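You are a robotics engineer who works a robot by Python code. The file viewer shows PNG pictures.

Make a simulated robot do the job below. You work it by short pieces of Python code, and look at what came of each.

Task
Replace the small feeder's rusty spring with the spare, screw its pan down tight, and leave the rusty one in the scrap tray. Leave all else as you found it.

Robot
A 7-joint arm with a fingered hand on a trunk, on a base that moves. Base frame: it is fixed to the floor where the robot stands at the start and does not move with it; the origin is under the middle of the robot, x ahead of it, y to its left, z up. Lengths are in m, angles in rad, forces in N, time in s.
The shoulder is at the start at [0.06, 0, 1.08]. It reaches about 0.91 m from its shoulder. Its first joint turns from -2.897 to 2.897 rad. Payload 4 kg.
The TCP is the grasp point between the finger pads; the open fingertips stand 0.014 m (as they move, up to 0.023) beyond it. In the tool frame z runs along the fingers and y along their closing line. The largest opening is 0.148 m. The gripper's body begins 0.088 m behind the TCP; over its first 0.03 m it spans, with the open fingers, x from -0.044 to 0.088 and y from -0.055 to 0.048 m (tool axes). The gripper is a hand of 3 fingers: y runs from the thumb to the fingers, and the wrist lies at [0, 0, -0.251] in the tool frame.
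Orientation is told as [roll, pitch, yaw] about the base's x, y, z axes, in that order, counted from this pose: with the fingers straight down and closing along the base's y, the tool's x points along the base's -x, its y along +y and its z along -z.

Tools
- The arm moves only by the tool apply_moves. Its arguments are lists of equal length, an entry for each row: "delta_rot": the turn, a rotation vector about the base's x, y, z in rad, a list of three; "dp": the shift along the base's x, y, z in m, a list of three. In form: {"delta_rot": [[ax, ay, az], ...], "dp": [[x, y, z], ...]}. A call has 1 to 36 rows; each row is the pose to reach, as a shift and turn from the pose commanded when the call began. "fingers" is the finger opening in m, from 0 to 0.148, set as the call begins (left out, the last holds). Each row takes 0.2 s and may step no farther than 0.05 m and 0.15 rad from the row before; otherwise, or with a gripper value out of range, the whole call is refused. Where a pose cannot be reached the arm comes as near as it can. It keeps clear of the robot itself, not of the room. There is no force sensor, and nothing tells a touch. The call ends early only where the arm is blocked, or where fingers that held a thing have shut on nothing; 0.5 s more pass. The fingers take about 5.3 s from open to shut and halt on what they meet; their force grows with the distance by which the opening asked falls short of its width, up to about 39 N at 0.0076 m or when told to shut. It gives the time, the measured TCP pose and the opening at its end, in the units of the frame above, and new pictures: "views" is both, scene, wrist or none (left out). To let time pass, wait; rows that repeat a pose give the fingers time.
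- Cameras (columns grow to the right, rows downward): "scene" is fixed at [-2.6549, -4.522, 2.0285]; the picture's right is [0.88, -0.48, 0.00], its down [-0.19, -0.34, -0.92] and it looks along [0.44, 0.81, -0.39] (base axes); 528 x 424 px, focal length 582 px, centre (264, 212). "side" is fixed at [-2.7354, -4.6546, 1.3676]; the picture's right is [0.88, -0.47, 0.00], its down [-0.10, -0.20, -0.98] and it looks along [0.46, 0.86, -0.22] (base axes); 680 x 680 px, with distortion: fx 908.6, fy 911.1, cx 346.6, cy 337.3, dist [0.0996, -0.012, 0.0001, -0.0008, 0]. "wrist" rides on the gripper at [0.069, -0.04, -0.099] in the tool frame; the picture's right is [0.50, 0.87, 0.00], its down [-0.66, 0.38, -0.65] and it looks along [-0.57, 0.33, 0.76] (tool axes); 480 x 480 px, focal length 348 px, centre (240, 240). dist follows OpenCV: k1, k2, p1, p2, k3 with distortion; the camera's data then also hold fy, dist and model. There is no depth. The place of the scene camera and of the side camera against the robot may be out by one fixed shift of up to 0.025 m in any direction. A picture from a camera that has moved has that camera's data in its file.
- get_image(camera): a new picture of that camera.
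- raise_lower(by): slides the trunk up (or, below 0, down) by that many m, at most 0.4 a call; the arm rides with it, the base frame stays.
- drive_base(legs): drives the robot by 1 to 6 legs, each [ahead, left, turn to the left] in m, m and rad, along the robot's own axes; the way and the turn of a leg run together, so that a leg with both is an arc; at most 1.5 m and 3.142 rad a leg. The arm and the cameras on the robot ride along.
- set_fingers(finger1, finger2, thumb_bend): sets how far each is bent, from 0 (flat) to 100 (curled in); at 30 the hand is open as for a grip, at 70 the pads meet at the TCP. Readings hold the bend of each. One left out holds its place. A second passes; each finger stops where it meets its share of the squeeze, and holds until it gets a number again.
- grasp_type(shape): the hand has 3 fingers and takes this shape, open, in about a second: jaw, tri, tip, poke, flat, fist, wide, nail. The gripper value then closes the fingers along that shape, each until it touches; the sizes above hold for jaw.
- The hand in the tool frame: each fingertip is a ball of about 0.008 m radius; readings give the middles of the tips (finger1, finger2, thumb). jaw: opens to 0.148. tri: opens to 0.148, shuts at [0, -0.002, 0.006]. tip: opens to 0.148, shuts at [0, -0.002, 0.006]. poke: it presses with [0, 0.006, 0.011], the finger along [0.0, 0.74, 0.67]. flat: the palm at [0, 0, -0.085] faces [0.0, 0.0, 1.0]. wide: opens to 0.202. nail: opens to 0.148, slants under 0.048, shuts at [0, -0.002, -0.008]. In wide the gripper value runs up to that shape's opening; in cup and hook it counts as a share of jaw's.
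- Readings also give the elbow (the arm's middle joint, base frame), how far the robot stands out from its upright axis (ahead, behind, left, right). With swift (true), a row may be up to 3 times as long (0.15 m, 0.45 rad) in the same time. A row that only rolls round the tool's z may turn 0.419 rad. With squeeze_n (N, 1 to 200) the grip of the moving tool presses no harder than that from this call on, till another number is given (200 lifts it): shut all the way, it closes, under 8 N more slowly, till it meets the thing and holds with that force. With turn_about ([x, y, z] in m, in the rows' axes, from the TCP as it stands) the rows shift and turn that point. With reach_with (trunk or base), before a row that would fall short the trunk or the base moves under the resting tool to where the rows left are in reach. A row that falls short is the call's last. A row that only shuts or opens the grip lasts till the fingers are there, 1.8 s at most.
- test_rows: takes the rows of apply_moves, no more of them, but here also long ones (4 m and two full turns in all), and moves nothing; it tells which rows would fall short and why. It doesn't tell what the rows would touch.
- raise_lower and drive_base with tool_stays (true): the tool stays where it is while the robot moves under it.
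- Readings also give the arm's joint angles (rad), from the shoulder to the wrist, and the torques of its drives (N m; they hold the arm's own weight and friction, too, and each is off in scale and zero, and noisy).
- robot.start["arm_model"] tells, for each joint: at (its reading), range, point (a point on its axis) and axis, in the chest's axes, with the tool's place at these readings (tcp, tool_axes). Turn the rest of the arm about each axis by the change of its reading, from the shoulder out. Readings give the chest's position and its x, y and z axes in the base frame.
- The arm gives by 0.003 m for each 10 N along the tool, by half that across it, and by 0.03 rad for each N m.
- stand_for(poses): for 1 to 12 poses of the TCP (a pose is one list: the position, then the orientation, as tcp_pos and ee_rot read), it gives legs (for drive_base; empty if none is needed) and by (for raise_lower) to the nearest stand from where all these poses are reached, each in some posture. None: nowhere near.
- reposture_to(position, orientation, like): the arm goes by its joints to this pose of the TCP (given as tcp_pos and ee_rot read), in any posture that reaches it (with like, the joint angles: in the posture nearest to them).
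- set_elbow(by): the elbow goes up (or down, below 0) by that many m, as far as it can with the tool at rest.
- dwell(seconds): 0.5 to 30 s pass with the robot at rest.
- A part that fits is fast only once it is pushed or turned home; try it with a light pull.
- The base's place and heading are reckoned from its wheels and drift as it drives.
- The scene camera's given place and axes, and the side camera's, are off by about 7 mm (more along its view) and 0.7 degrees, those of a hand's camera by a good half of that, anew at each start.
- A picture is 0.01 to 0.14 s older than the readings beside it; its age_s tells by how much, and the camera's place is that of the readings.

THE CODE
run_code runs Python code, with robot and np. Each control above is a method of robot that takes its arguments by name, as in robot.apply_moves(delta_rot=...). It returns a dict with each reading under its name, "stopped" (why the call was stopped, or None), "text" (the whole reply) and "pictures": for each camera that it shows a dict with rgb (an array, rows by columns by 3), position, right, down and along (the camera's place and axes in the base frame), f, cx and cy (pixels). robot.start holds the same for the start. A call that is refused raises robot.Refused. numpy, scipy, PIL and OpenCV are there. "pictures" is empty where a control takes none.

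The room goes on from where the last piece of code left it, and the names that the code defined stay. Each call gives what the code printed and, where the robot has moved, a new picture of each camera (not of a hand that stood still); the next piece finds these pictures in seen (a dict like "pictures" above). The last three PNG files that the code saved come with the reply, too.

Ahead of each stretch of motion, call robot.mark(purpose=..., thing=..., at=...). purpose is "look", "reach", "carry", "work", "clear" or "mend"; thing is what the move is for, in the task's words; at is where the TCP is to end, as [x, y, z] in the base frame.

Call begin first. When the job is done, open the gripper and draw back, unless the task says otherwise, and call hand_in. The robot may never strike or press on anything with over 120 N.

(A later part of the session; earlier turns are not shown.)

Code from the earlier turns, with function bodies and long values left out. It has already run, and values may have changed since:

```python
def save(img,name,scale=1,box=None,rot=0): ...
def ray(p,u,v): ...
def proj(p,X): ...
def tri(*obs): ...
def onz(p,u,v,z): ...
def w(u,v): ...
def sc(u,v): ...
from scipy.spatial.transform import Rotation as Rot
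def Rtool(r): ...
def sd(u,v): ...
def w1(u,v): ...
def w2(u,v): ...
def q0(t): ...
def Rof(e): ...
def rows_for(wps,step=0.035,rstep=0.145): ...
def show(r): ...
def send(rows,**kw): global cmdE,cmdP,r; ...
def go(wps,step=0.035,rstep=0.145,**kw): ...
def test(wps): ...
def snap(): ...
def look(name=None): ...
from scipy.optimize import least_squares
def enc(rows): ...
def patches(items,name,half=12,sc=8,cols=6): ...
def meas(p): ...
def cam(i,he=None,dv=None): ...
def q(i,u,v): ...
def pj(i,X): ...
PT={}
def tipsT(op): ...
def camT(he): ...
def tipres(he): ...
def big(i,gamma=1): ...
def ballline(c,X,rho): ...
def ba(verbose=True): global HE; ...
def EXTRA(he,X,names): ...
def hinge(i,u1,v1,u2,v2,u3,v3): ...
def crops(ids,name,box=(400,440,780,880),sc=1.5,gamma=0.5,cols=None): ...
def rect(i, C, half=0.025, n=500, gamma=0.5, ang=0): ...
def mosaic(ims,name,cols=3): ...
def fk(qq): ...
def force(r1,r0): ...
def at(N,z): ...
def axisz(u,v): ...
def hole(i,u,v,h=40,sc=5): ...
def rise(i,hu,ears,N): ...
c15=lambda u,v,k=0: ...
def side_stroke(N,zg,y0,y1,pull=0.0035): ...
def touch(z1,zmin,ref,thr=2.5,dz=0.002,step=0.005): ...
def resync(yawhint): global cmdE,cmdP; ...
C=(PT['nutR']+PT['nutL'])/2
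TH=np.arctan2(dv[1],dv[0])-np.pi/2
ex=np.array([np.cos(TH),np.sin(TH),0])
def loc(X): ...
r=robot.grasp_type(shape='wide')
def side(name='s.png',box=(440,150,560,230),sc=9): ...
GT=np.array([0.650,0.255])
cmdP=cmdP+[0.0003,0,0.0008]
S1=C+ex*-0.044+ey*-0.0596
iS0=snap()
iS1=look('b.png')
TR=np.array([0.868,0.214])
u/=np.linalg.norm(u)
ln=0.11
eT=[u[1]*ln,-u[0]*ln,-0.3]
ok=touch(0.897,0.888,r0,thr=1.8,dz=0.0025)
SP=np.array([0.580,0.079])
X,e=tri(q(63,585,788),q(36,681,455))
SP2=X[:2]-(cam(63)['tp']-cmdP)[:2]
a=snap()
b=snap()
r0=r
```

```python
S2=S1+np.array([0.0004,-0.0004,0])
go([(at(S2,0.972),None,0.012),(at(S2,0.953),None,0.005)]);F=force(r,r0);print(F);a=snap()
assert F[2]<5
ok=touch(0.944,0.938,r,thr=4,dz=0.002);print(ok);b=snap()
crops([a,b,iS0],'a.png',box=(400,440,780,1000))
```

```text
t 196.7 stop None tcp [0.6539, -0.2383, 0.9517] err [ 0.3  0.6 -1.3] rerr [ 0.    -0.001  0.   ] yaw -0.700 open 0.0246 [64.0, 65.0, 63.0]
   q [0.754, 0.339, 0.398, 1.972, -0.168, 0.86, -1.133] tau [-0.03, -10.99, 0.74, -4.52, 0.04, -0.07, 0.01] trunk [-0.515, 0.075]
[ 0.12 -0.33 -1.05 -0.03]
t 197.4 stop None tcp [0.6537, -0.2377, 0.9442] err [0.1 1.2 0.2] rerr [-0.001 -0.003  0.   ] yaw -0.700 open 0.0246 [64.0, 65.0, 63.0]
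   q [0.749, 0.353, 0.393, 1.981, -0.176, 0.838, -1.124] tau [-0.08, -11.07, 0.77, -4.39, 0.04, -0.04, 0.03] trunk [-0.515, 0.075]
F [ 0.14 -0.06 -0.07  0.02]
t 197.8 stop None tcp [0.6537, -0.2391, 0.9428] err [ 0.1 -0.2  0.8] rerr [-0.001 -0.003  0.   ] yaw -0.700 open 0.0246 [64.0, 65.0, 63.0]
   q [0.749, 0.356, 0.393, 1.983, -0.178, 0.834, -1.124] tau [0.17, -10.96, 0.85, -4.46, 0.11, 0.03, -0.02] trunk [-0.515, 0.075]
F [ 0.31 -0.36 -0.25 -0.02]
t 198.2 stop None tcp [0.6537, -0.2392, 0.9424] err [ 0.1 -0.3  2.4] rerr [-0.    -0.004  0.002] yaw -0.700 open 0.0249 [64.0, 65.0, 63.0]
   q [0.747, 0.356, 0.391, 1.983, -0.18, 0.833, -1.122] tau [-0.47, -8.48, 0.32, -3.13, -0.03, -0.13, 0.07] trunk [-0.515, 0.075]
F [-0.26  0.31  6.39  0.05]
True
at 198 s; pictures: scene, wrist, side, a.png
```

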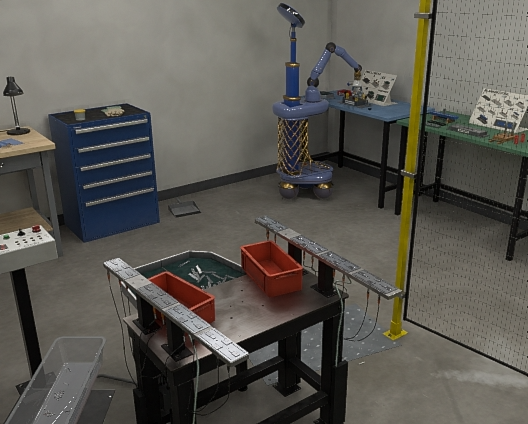

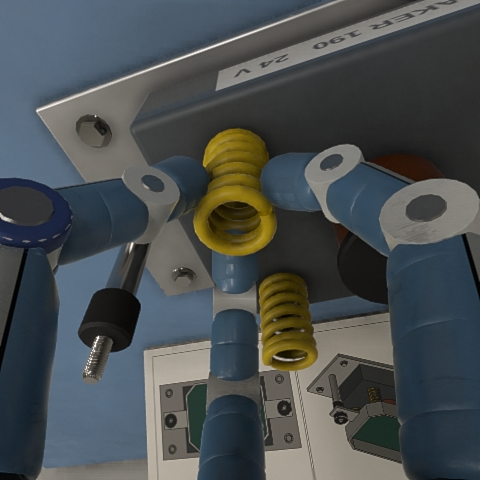

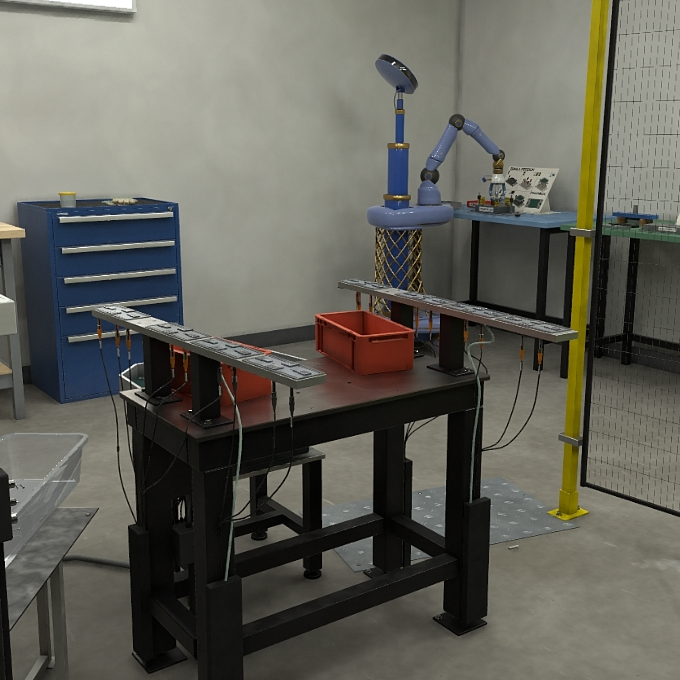

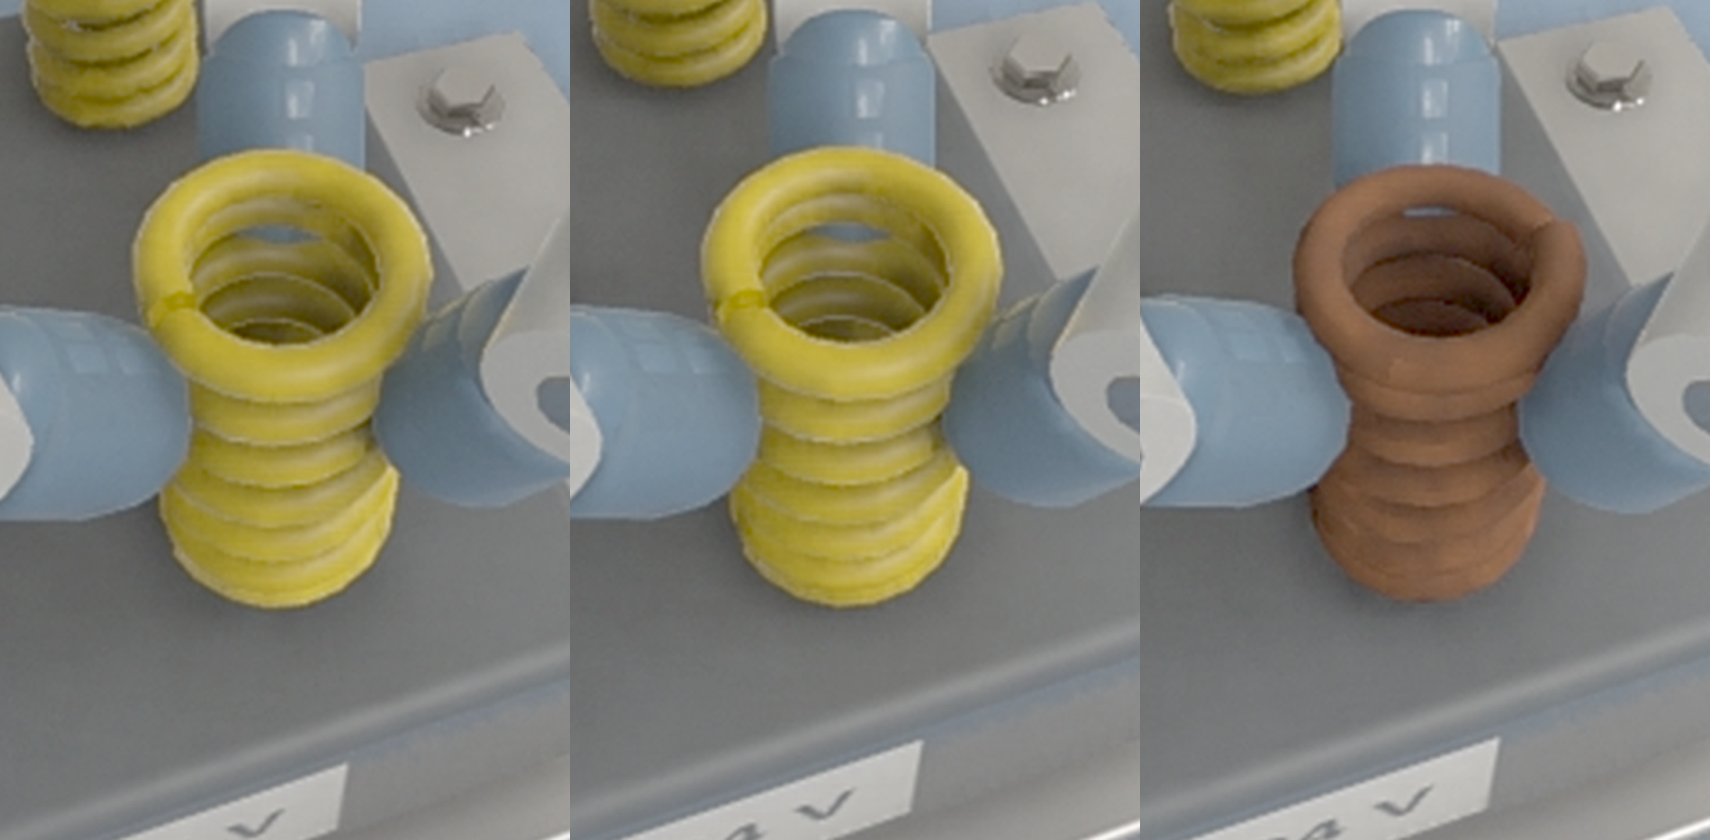

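```python
robot.mark(purpose='clear',thing="spare spring",at=at(S2,1.0))
go([(at(S2,0.942),None),(None,None),(None,None),(None,None),(at(S2,1.0),None,0.016)],fingers=0.046);iS2=look('a.png')
# pan model, local mm (z as when seated)
PM={'p1':(-49.7,93.7,982.8),'p2':(-73.4,67.3,982.8),'p3':(-73.4,-67.3,982.8),'p4':(-49.7,-93.7,982.8),'p5':(49.7,-93.7,982.8),'p6':(73.4,-67.3,982.8),'p7':(73.4,67.3,982.8),'p8':(49.7,93.7,982.8),
'eFR':(-17.6,-151.8,955.4),'eBR':(17.6,-151.8,955.4),'hR':(0,-136.1,955.4),'hL':(0,136.1,955.4)}
PM={k:np.array(v)/1e3-[0,0,0.9554] for k,v in PM.items()}
def panX(x,p): return Rot.from_rotvec(x[3:]).apply(p)+x[:3]
ob={54:{'p4':(1077,624),'p5':(677,477),'p6':(550,505),'p7':(124,1005),'eBR':(836,467),'eFR':(950,504),'hR':(877,517)},63:{'eBR':(439,584),'eFR':(468,688),'hR':(391,647),'p5':(182,479),'p3':(24,1003)}}
so=least_squares(lambda x:np.concatenate([pj(i,panX([*x[:3],0,0,x[3]],PM[k]))-uv for i in ob for k,uv in ob[i].items()]),[0.63,0.25,0.865,TH]);print(so.x,np.round(so.fun))
panT=so.x
G2=panT[:3]+0.021*np.array([np.cos(panT[3]),np.sin(panT[3]),0]);YP2=panT[3]-np.pi/2;print(G2,YP2)
assert np.linalg.norm(G2[:2]-GT)<0.015
robot.mark(purpose='reach',thing="small feeder's pan",at=at(G2,0.889))
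go([([0.652,-0.19,1.025],-0.78),([0.65,0.10,1.02],-1.25),([G2[0],G2[1]-0.02,0.975],YP2),(at(G2,0.935),None)],step=0.042,fingers=0.122,squeeze_n=200);iP6=look('b.png')
```

```text
t 200.3 stop None tcp [0.6533, -0.238, 1.0001] err [-0.3  0.9  0.1] rerr [-0.    -0.004  0.002] yaw -0.700 open 0.0473 [58.0, 58.0, 57.0]
   q [0.768, 0.26, 0.408, 1.909, -0.12, 0.991, -1.171] tau [-0.38, -9.18, 0.59, -5.08, 0.06, 0.08, 0.05] trunk [-0.515, 0.075]
view 68
[0.62393693 0.2531795  0.8653499  0.13343918] [-2. -2. -0. -1. -1. -0.  5.  0.  1.  0. -0.  2.  1. -0. -2.  1. -1. -1.
  1.  1. -1.  1. -3. -3.]
[0.64475025 0.25597342 0.8653499 ] -1.4373571492508443
t 203.7 stop None tcp [0.645, 0.2564, 0.9351] err [0.2 0.4 0.1] rerr [-0.004 -0.001  0.002] yaw -1.437 open 0.121 [37.0, 37.0, 38.0]
   q [-0.339, 0.628, 0.555, 1.63, -0.38, 0.995, 0.89] tau [0.31, -14.32, 2.33, -4.42, 0.17, -0.05, -0.03] trunk [-0.515, 0.075]
view 69
at 204 s; pictures: scene, wrist, side, a.png, b.png
```

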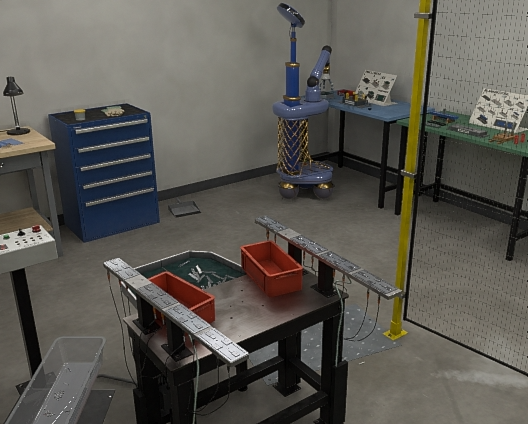

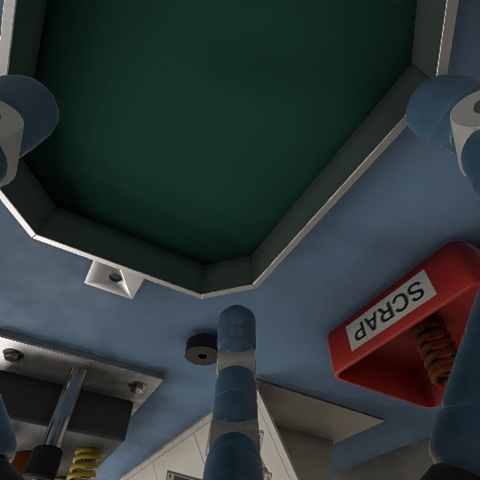

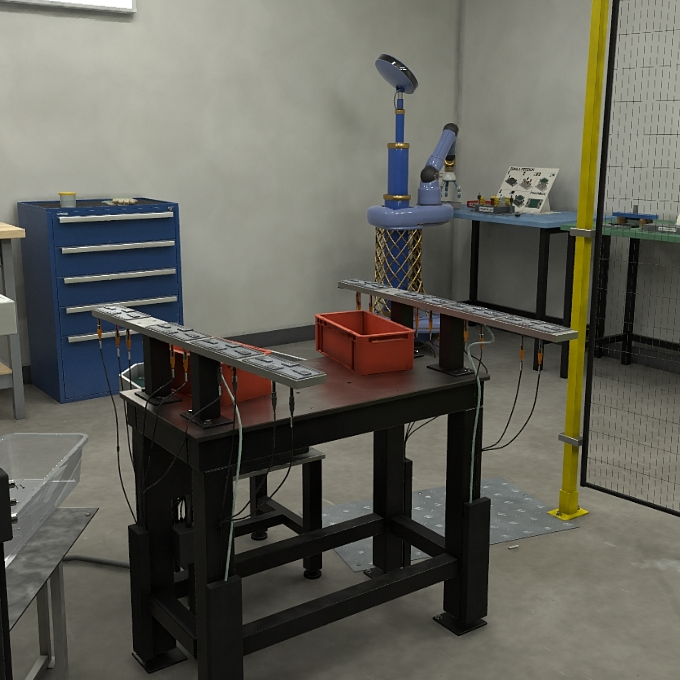

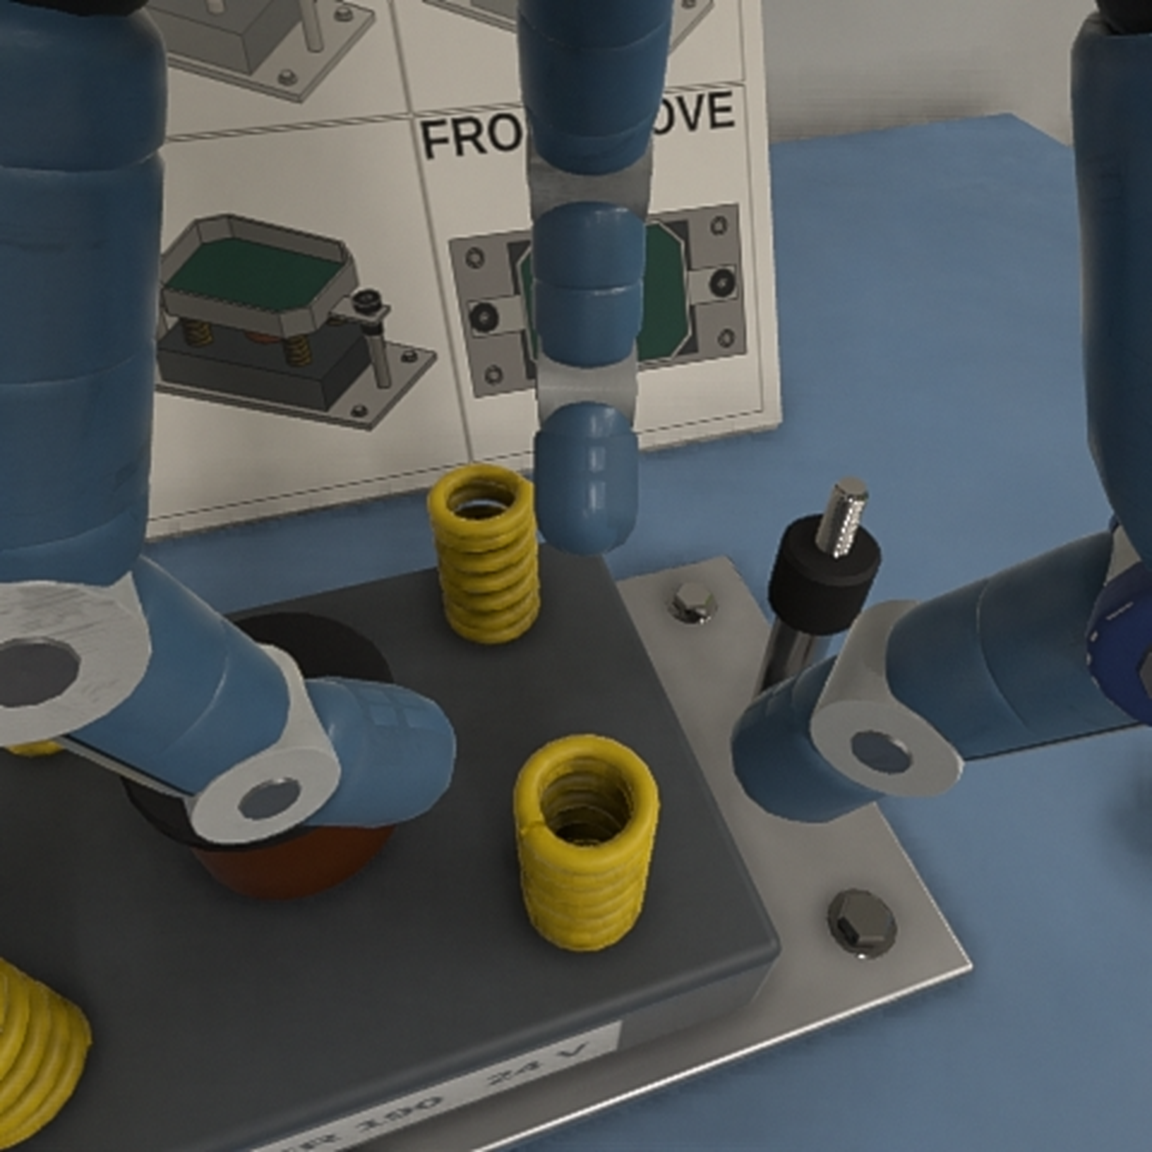

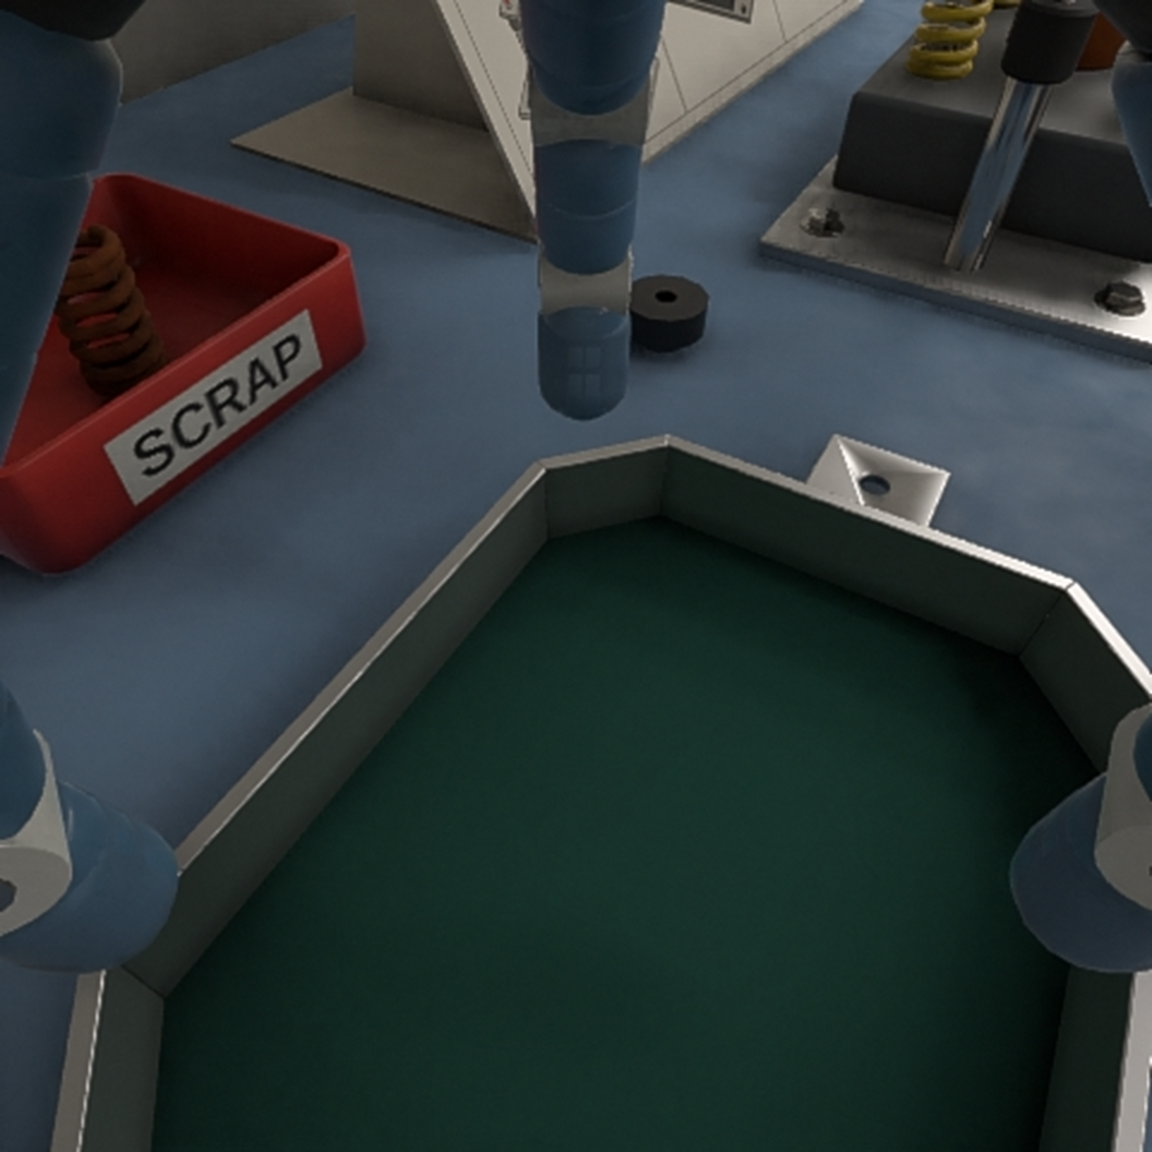

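```python
go([(at(G2,0.887),None,0.013)]);r0=r;a=snap()
go([(None,None)],fingers=0.172);b=snap();print(r['fingertips'],force(r,r0))
G3=C+ex*0.0235
robot.mark(purpose='carry',thing="small feeder's pan",at=at(G3,0.977))
go([(at(G2,0.905),None,0.006)]);c=snap();F=force(r,r0);print(r['fingertips'],F)
crops([a,b,c],'a.png',box=(450,200,1152,560),sc=1.3,gamma=0.7,cols=1)
```

```text
t 204.9 stop None tcp [0.6438, 0.2561, 0.8856] err [-1.   0.1 -1.4] rerr [-0.002 -0.     0.002] yaw -1.437 open 0.121 [37.0, 37.0, 38.0]
   q [-0.368, 0.7, 0.511, 1.672, -0.421, 0.883, 0.922] tau [0.16, -14.93, 2.36, -4.03, 0.07, -0.09, 0.02] trunk [-0.515, 0.075]
t 210.4 stop None tcp [0.6441, 0.2562, 0.8853] err [-0.7  0.2 -1.7] rerr [-0.005  0.     0.004] yaw -1.437 open 0.1566 [31.0, 31.0, 26.0]
   q [-0.368, 0.702, 0.511, 1.667, -0.422, 0.888, 0.92] tau [-0.24, -13.84, 2.54, -4.12, 0.3, 0.12, -0.01] trunk [-0.515, 0.075]
[[0.0691, 0.037, 0.0084], [-0.0691, 0.037, 0.0091], [0.0, -0.0803, 0.0036]] [ 1.17  0.03  0.79 -0.02]
t 211.7 stop None tcp [0.6444, 0.2555, 0.9058] err [-0.4 -0.5  0.8] rerr [-0.002 -0.002  0.002] yaw -1.437 open 0.2016 [10.0, 10.0, 0.0]
   q [-0.342, 0.677, 0.552, 1.658, -0.424, 0.929, 0.925] tau [0.19, -14.01, 2.34, -4.54, 0.13, 0.08, -0.02] trunk [-0.515, 0.075]
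[[0.0805, 0.0646, -0.0067], [-0.0813, 0.0638, -0.0054], [0.0006, -0.1084, -0.0138]] [ 0.35  0.27  0.46 -0.03]
at 212 s; pictures: scene, wrist, side, a.png
```

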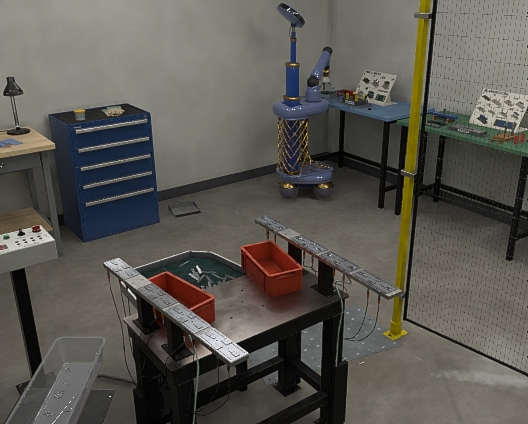

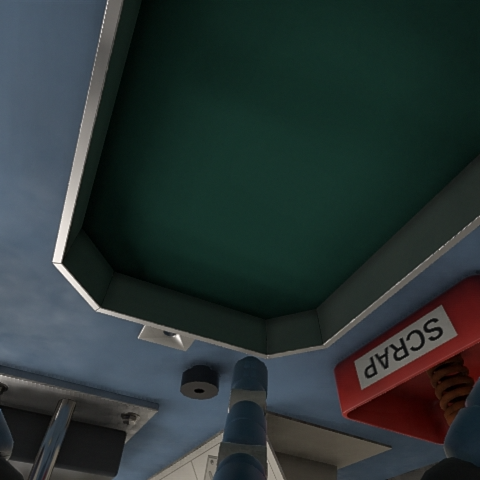

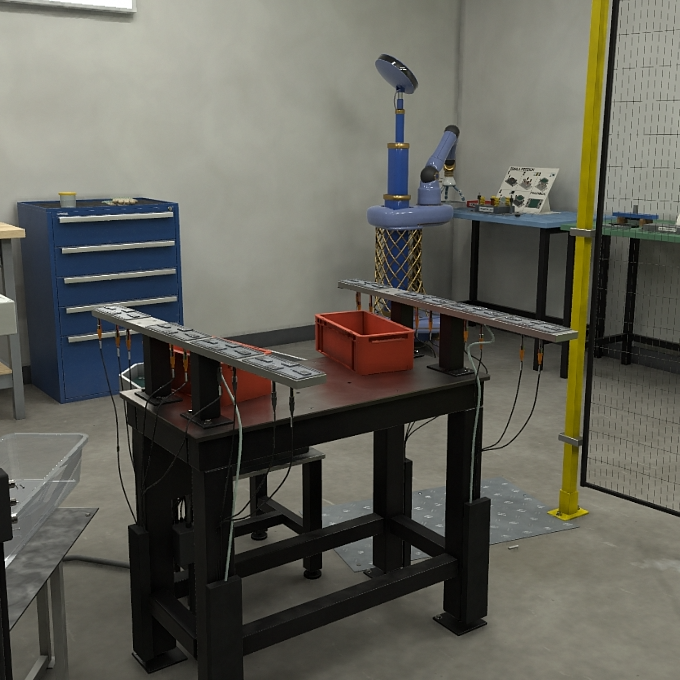

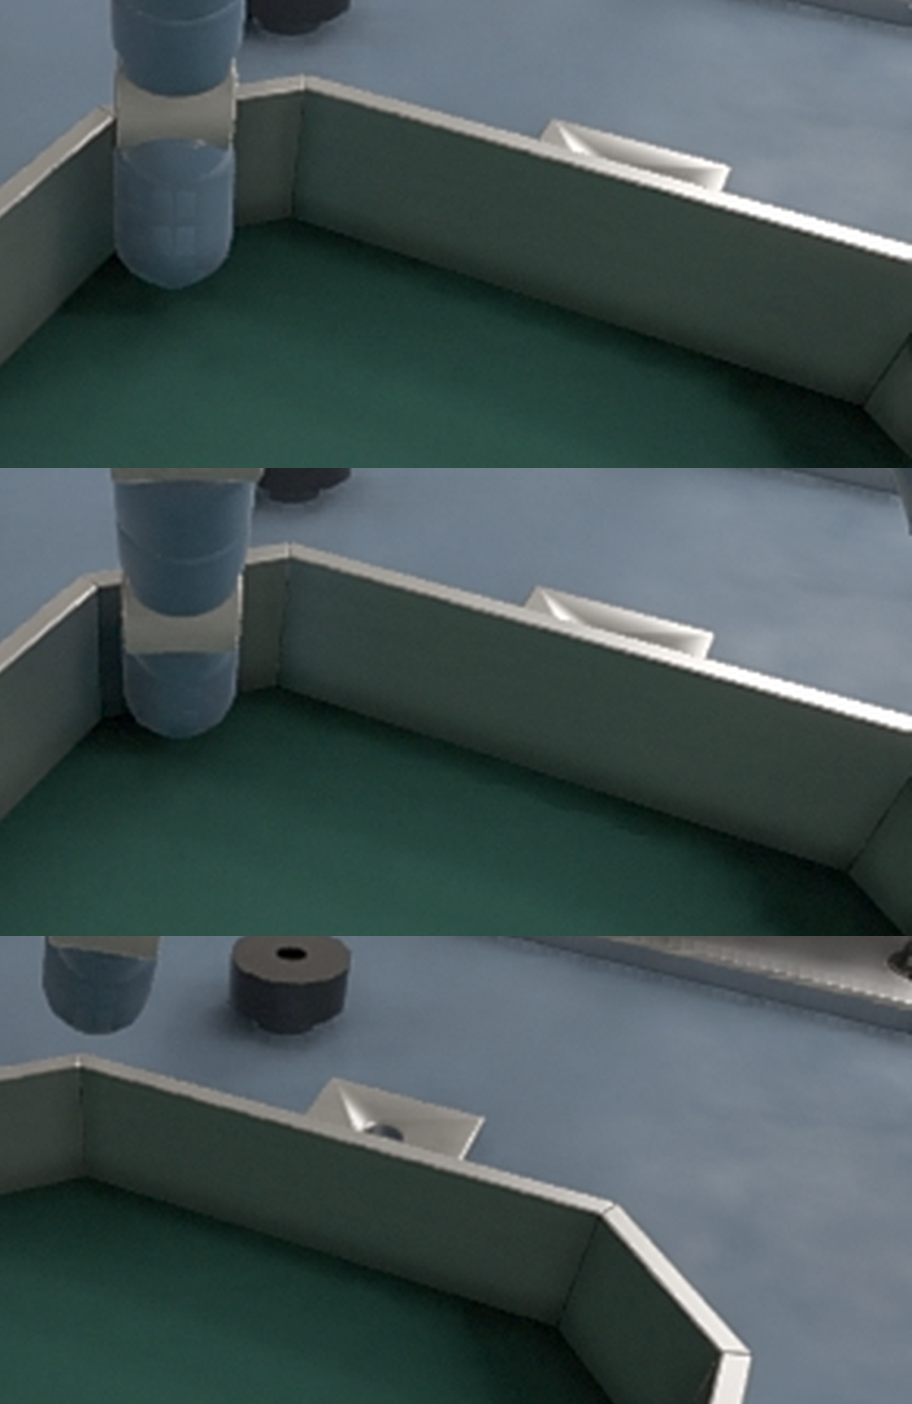

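```python
d=look('a.png');g=robot.get_image(camera='wrist');print(g['text']);side(box=(400,150,540,240),sc=8)
print('nutL pred',pj(d,PT['nutLT']))
```

```text
view 73
taken
nutL pred [673.00102369 219.17314577]
at 212 s; pictures: a.png, s.png
```

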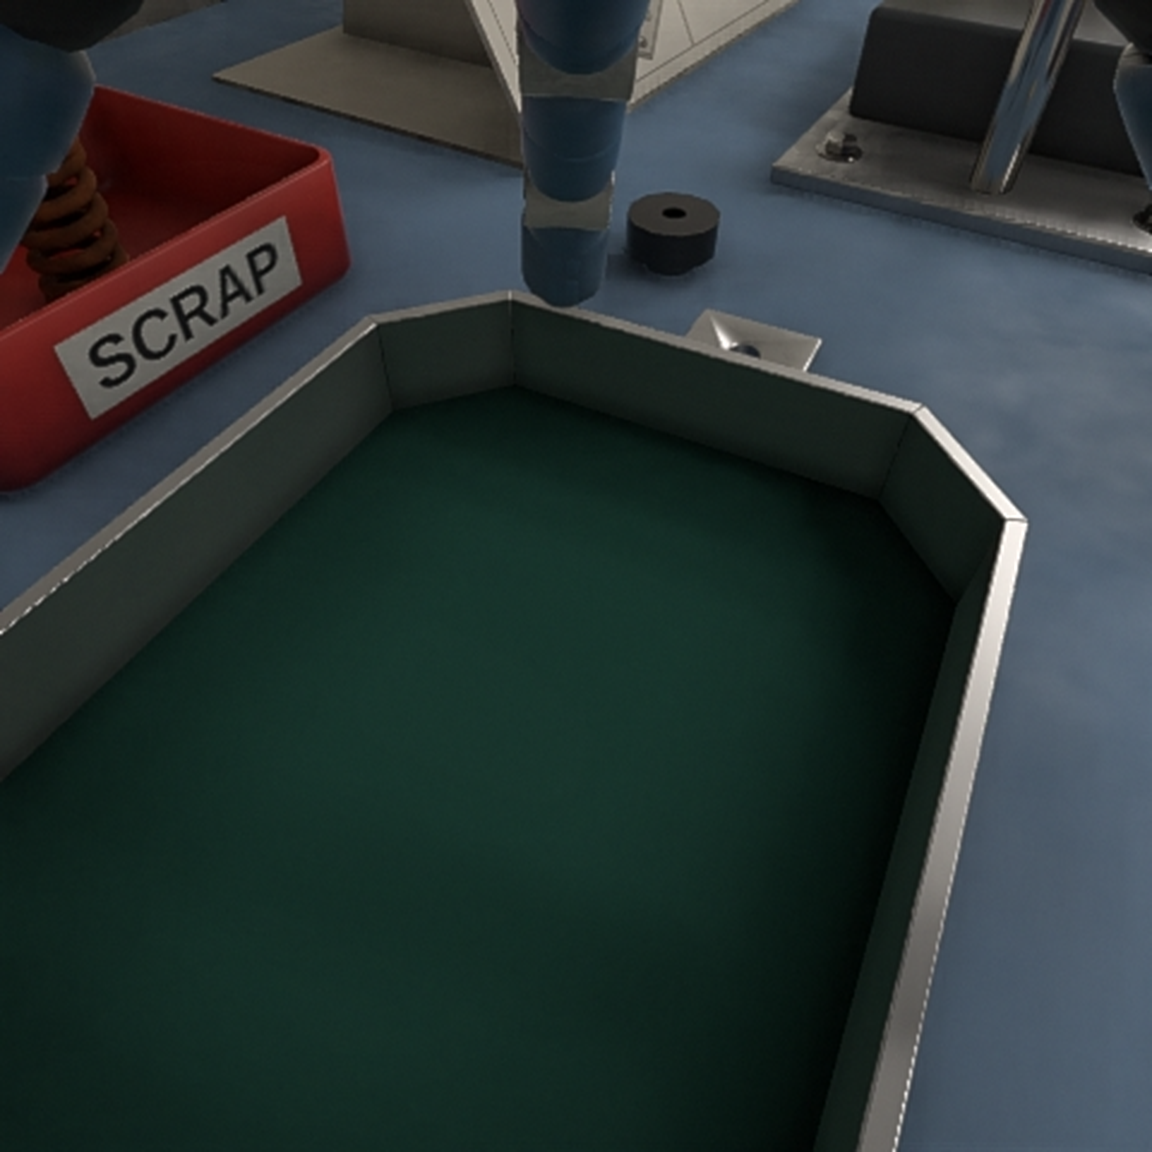

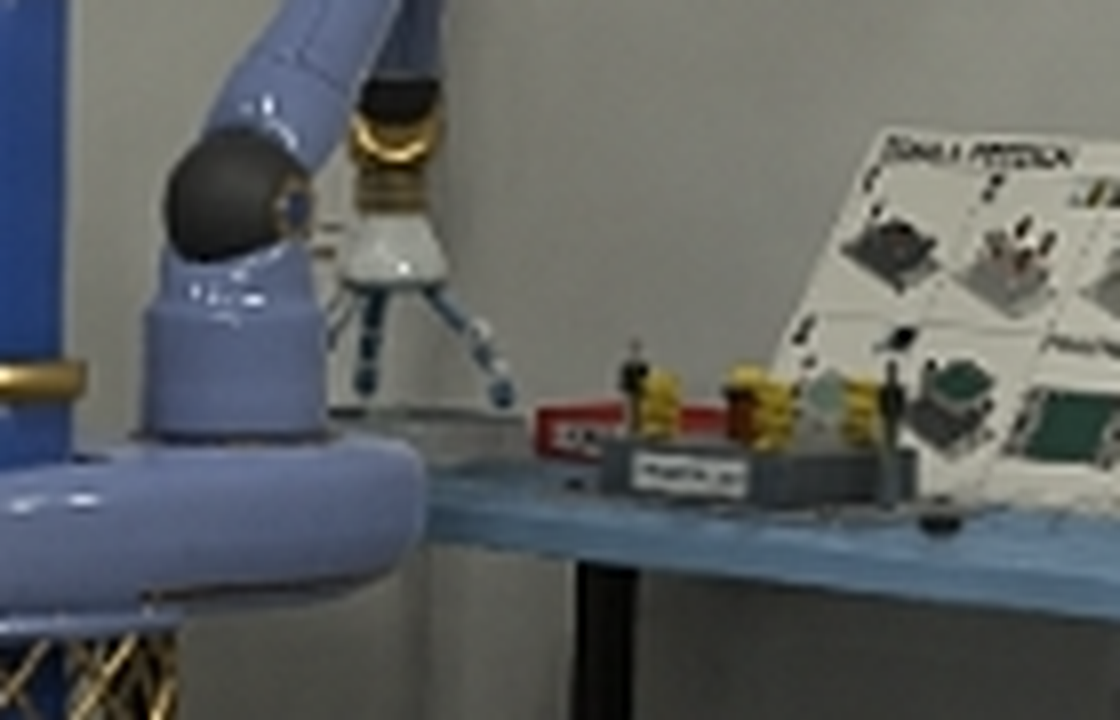

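```python
def fitpan(ob,x0):
    so=least_squares(lambda x:np.concatenate([pj(i,panX([*x[:3],0,0,x[3]],PM[k]))-uv for i in ob for k,uv in ob[i].items()]),x0);print(so.x,np.round(so.fun));return so.x
panT=fitpan({73:{'p3':(1028,521),'p4':(921,402),'p5':(510,290),'p6':(370,315),'eBR':(706,309),'eFR':(823,339)}},panT)
G2=panT[:3]+0.0174*np.array([np.cos(panT[3]),np.sin(panT[3]),0]);YP2=panT[3]-np.pi/2;print(G2,YP2)
robot.mark(purpose='mend',thing="small feeder's pan",at=at(G2,0.886))
go([(at(cmdP,0.92),None),(at(G2,0.935),YP2)],step=0.02)
r=robot.set_fingers(finger1=21,finger2=21,thumb_bend=21);show(r);print(r['fingertips']);look('a.png')
```

```text
[0.66139525 0.25991725 0.86666962 0.18434381] [-2. -1.  3.  2.  2. -2. -2.  1.  0. -0. -2.  0.]
[0.67850044 0.26310669 0.86666962] -1.3864525131580065
t 213.2 stop None tcp [0.6788, 0.2627, 0.9327] err [ 0.3 -0.4 -2.3] rerr [-0.     0.002  0.002] yaw -1.386 open 0.1737 [20.0, 20.0, 12.0]
   q [-0.328, 0.714, 0.564, 1.494, -0.412, 1.056, 0.805] tau [-0.18, -15.42, 2.35, -4.49, 0.09, -0.09, 0.06] trunk [-0.515, 0.075]
t 214.1 stop None tcp [0.6786, 0.2626, 0.9329] err [ 0.1 -0.5 -2.1] rerr [0.    0.    0.002] yaw -1.386 open 0.1449 [21.0, 21.0, 12.0]
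   q [-0.328, 0.712, 0.562, 1.496, -0.414, 1.054, 0.806] tau [0.12, -15.13, 2.53, -4.7, 0.09, -0.02, 0.04] trunk [-0.515, 0.075]
[[0.0801, 0.0457, -0.0002], [-0.081, 0.0477, 0.0003], [-0.0001, -0.0921, -0.0006]]
view 74
at 214 s; pictures: scene, wrist, side, a.png
```

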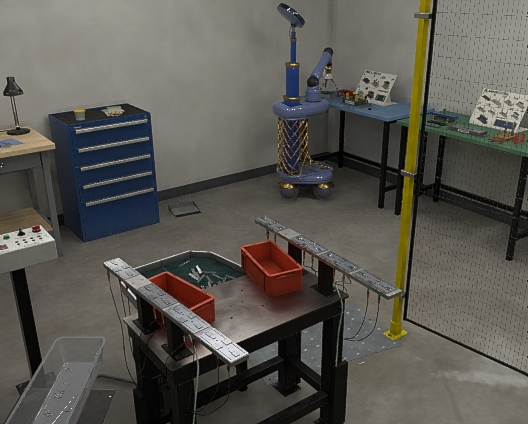

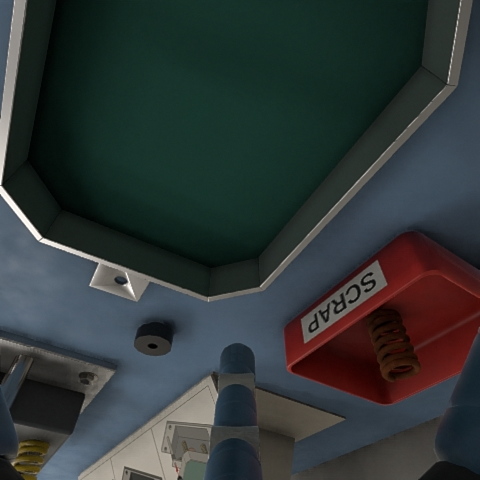

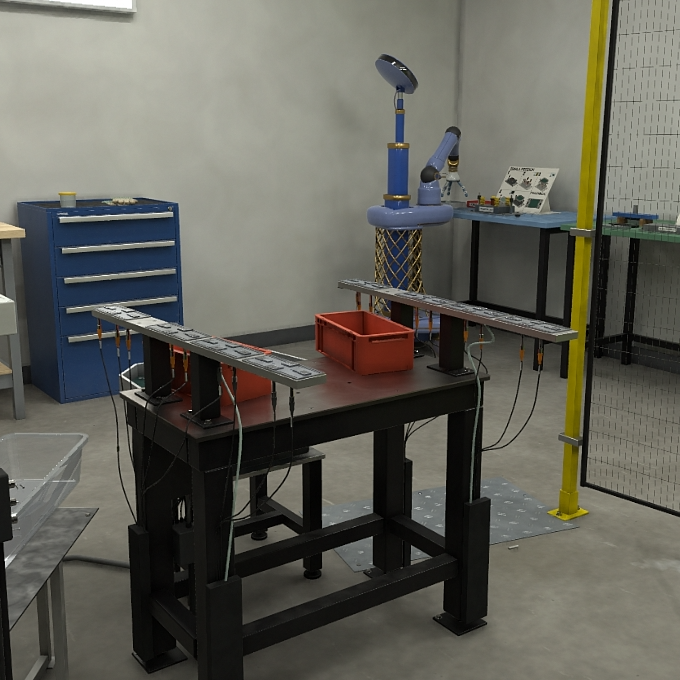

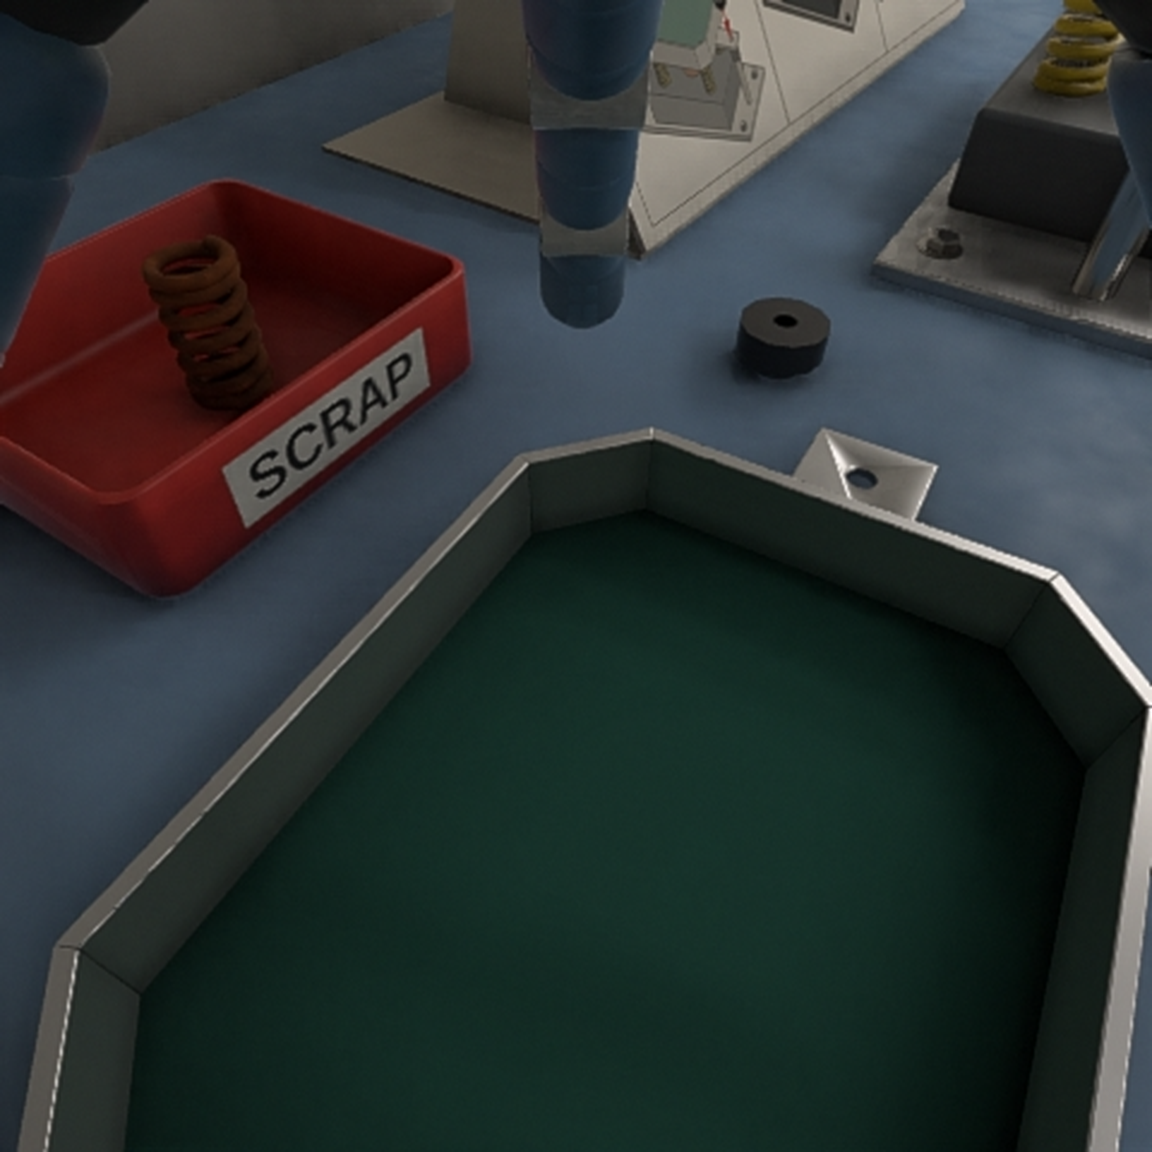

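```python
panT=fitpan({74:{'p4':(1059,572),'p5':(651,428),'p6':(522,454),'p7':(56,942),'eBR':(823,428),'eFR':(939,466),'hR':(862,478)}},panT)
G2=panT[:3]+0.0174*np.array([np.cos(panT[3]),np.sin(panT[3]),0]);YP2=panT[3]-np.pi/2;off=cam(74)['tp']-cmdP;print(G2,YP2,off)
cmdP=cmdP+off*[1,1,0.6]
r=robot.set_fingers(finger1=36,finger2=36,thumb_bend=36);show(r);print(r['fingertips'])
rad=np.linalg.norm(np.array(r['fingertips'])[:,:2],axis=1);print(rad);assert rad.max()<0.075
ZG=panT[2]+0.0215
go([(at(G2,0.915),YP2-0.002),(at(G2,ZG),None,0.011)]);r0=r;a=snap();print(r['fingertips'])
r=robot.set_fingers(finger1=24,finger2=24,thumb_bend=24);show(r);print(r['fingertips'],force(r,r0));b=look('b.png')
crops([a,b],'a.png',box=(450,200,1152,560),sc=1.3,gamma=0.7,cols=1)
```

```text
[0.66163057 0.25984231 0.8658103  0.18147564] [ 1.  1.  2. -1. -2.  0.  0. -0. -0.  0. -2.  0.  1. -1.]
[0.67874484 0.26298268 0.8658103 ] -1.3893206878415558 [-7.00524648e-05 -5.88312063e-04 -1.83707468e-03]
t 215.4 stop None tcp [0.6786, 0.2626, 0.9329] err [ 0.2  0.1 -1. ] rerr [0.    0.    0.002] yaw -1.386 open 0.1085 [36.0, 36.0, 35.0]
   q [-0.328, 0.712, 0.562, 1.496, -0.414, 1.054, 0.806] tau [0.05, -15.12, 2.48, -4.63, 0.09, -0.02, 0.02] trunk [-0.515, 0.075]
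[[0.0615, 0.0356, 0.0055], [-0.0616, 0.0351, 0.0068], [0.0007, -0.0702, 0.0064]]
[0.07106061 0.07089831 0.07020349]
t 216.6 stop None tcp [0.6787, 0.2624, 0.8883] err [-0.  -0.6  1. ] rerr [-0.001 -0.    -0.003] yaw -1.391 open 0.108 [36.0, 36.0, 35.0]
   q [-0.354, 0.778, 0.522, 1.524, -0.443, 0.96, 0.838] tau [0.4, -15.92, 2.51, -4.16, 0.1, -0.11, 0.03] trunk [-0.515, 0.075]
[[0.0615, 0.0356, 0.0055], [-0.0616, 0.0351, 0.0068], [0.0007, -0.0702, 0.0064]]
t 218.3 stop None tcp [0.6795, 0.2647, 0.8886] err [0.8 1.7 1.3] rerr [-0.003 -0.001 -0.003] yaw -1.391 open 0.1214 [32.0, 31.0, 33.0]
   q [-0.356, 0.78, 0.522, 1.52, -0.445, 0.962, 0.838] tau [0.65, -16.16, 2.4, -4.71, -0.08, -0.5, 0.01] trunk [-0.515, 0.075]
[[0.0664, 0.0399, 0.007], [-0.0691, 0.0401, 0.0066], [-0.0004, -0.0793, 0.0053]] [-1.53 -0.83  0.3  -0.02]
view 76
at 218 s; pictures: scene, wrist, side, b.png, a.png
```

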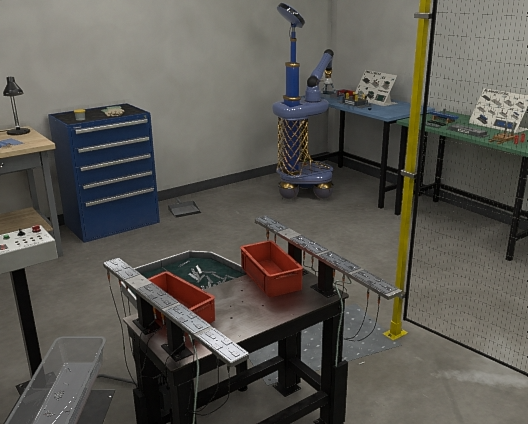

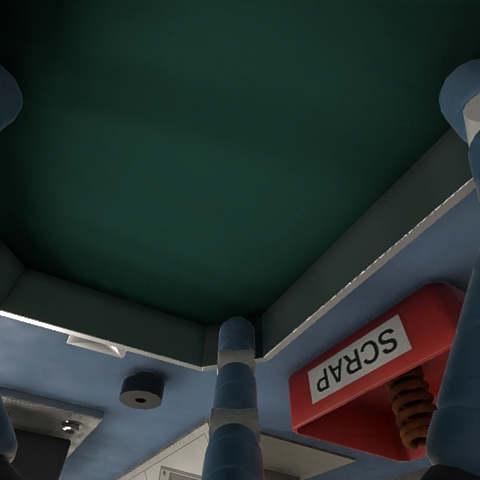

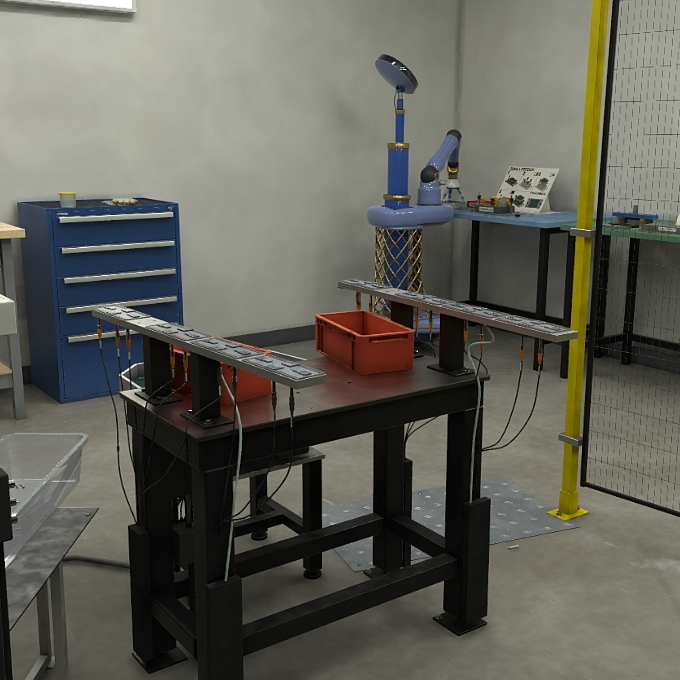

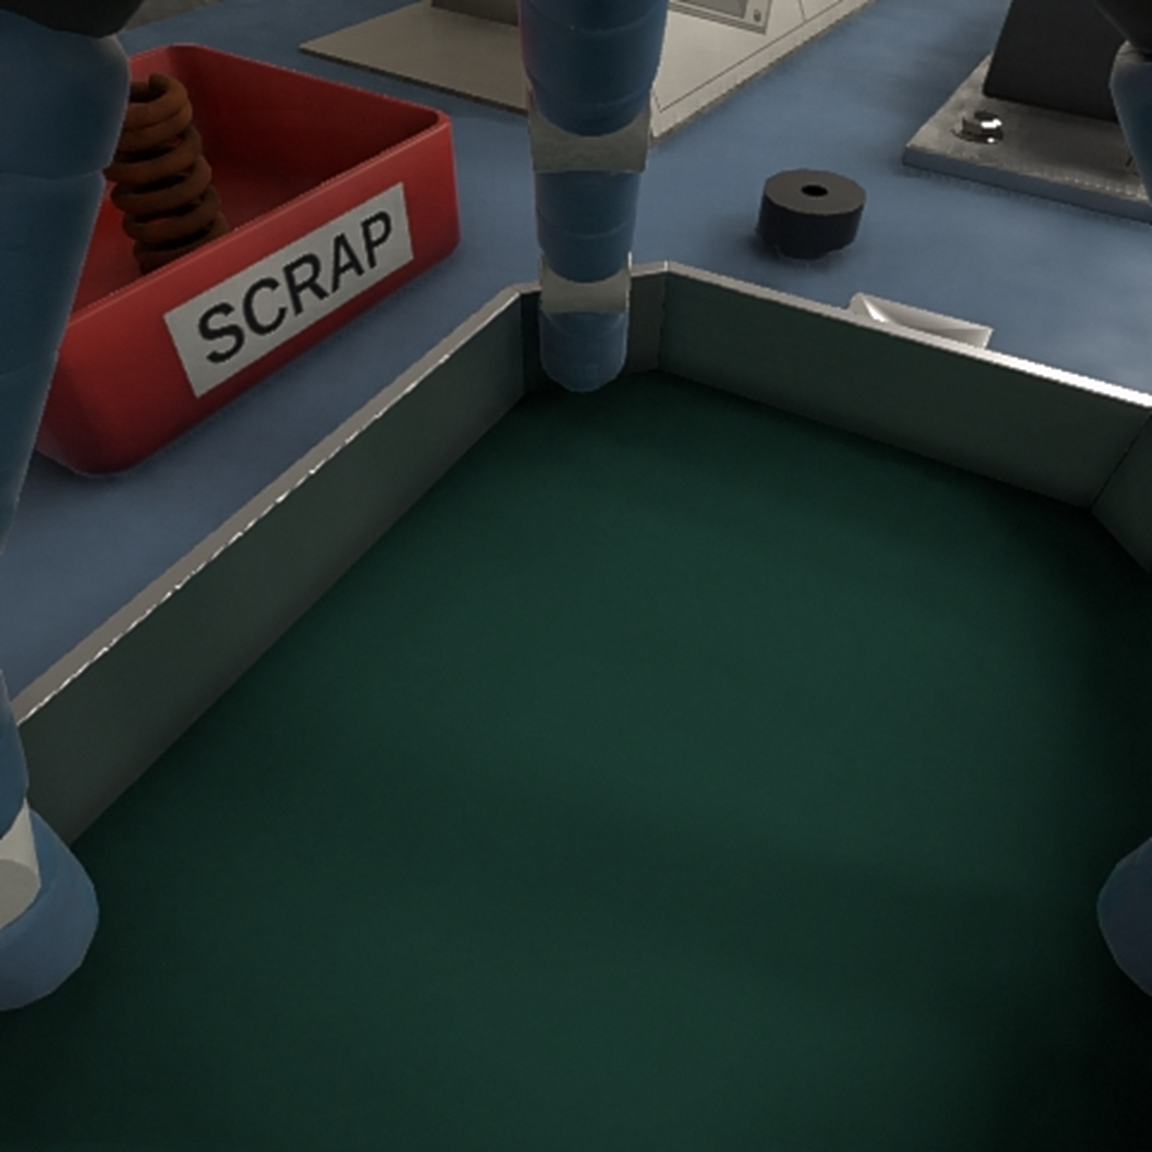

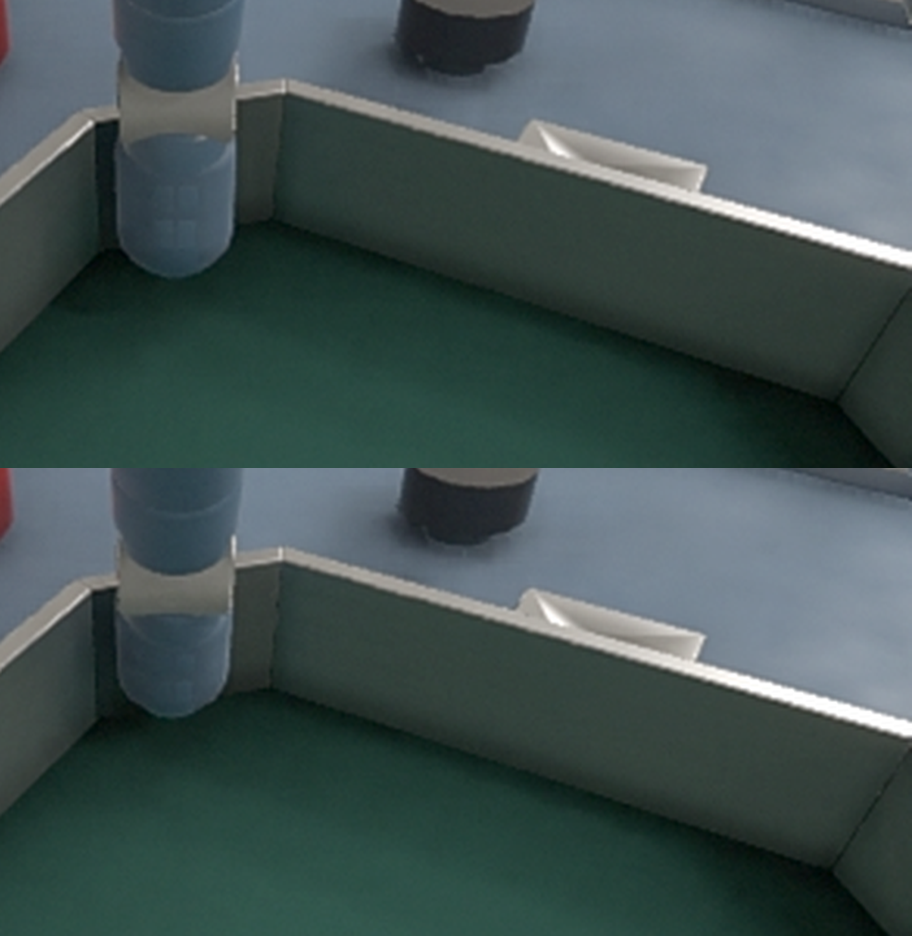

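```python
go([(at(G2,ZG+0.009),None,0.003)]);c=snap();print(r['fingertips'],force(r,r0))
crops([b,c],'a.png',box=(450,100,1152,560),sc=1.3,gamma=0.7,cols=1)
```

```text
t 219.4 stop None tcp [0.6797, 0.2634, 0.8968] err [1.  0.4 0.5] rerr [ 0.001 -0.001 -0.001] yaw -1.391 open 0.1214 [32.0, 31.0, 33.0]
   q [-0.349, 0.763, 0.527, 1.522, -0.436, 0.974, 0.831] tau [0.46, -17.81, 3.16, -5.42, 0.17, 0.13, 0.0] trunk [-0.515, 0.075]
[[0.0664, 0.0399, 0.007], [-0.0692, 0.0407, 0.007], [-0.0005, -0.0779, 0.0051]] [ 0.72  0.54 -4.76 -0.03]
at 219 s; pictures: scene, wrist, side, a.png
```

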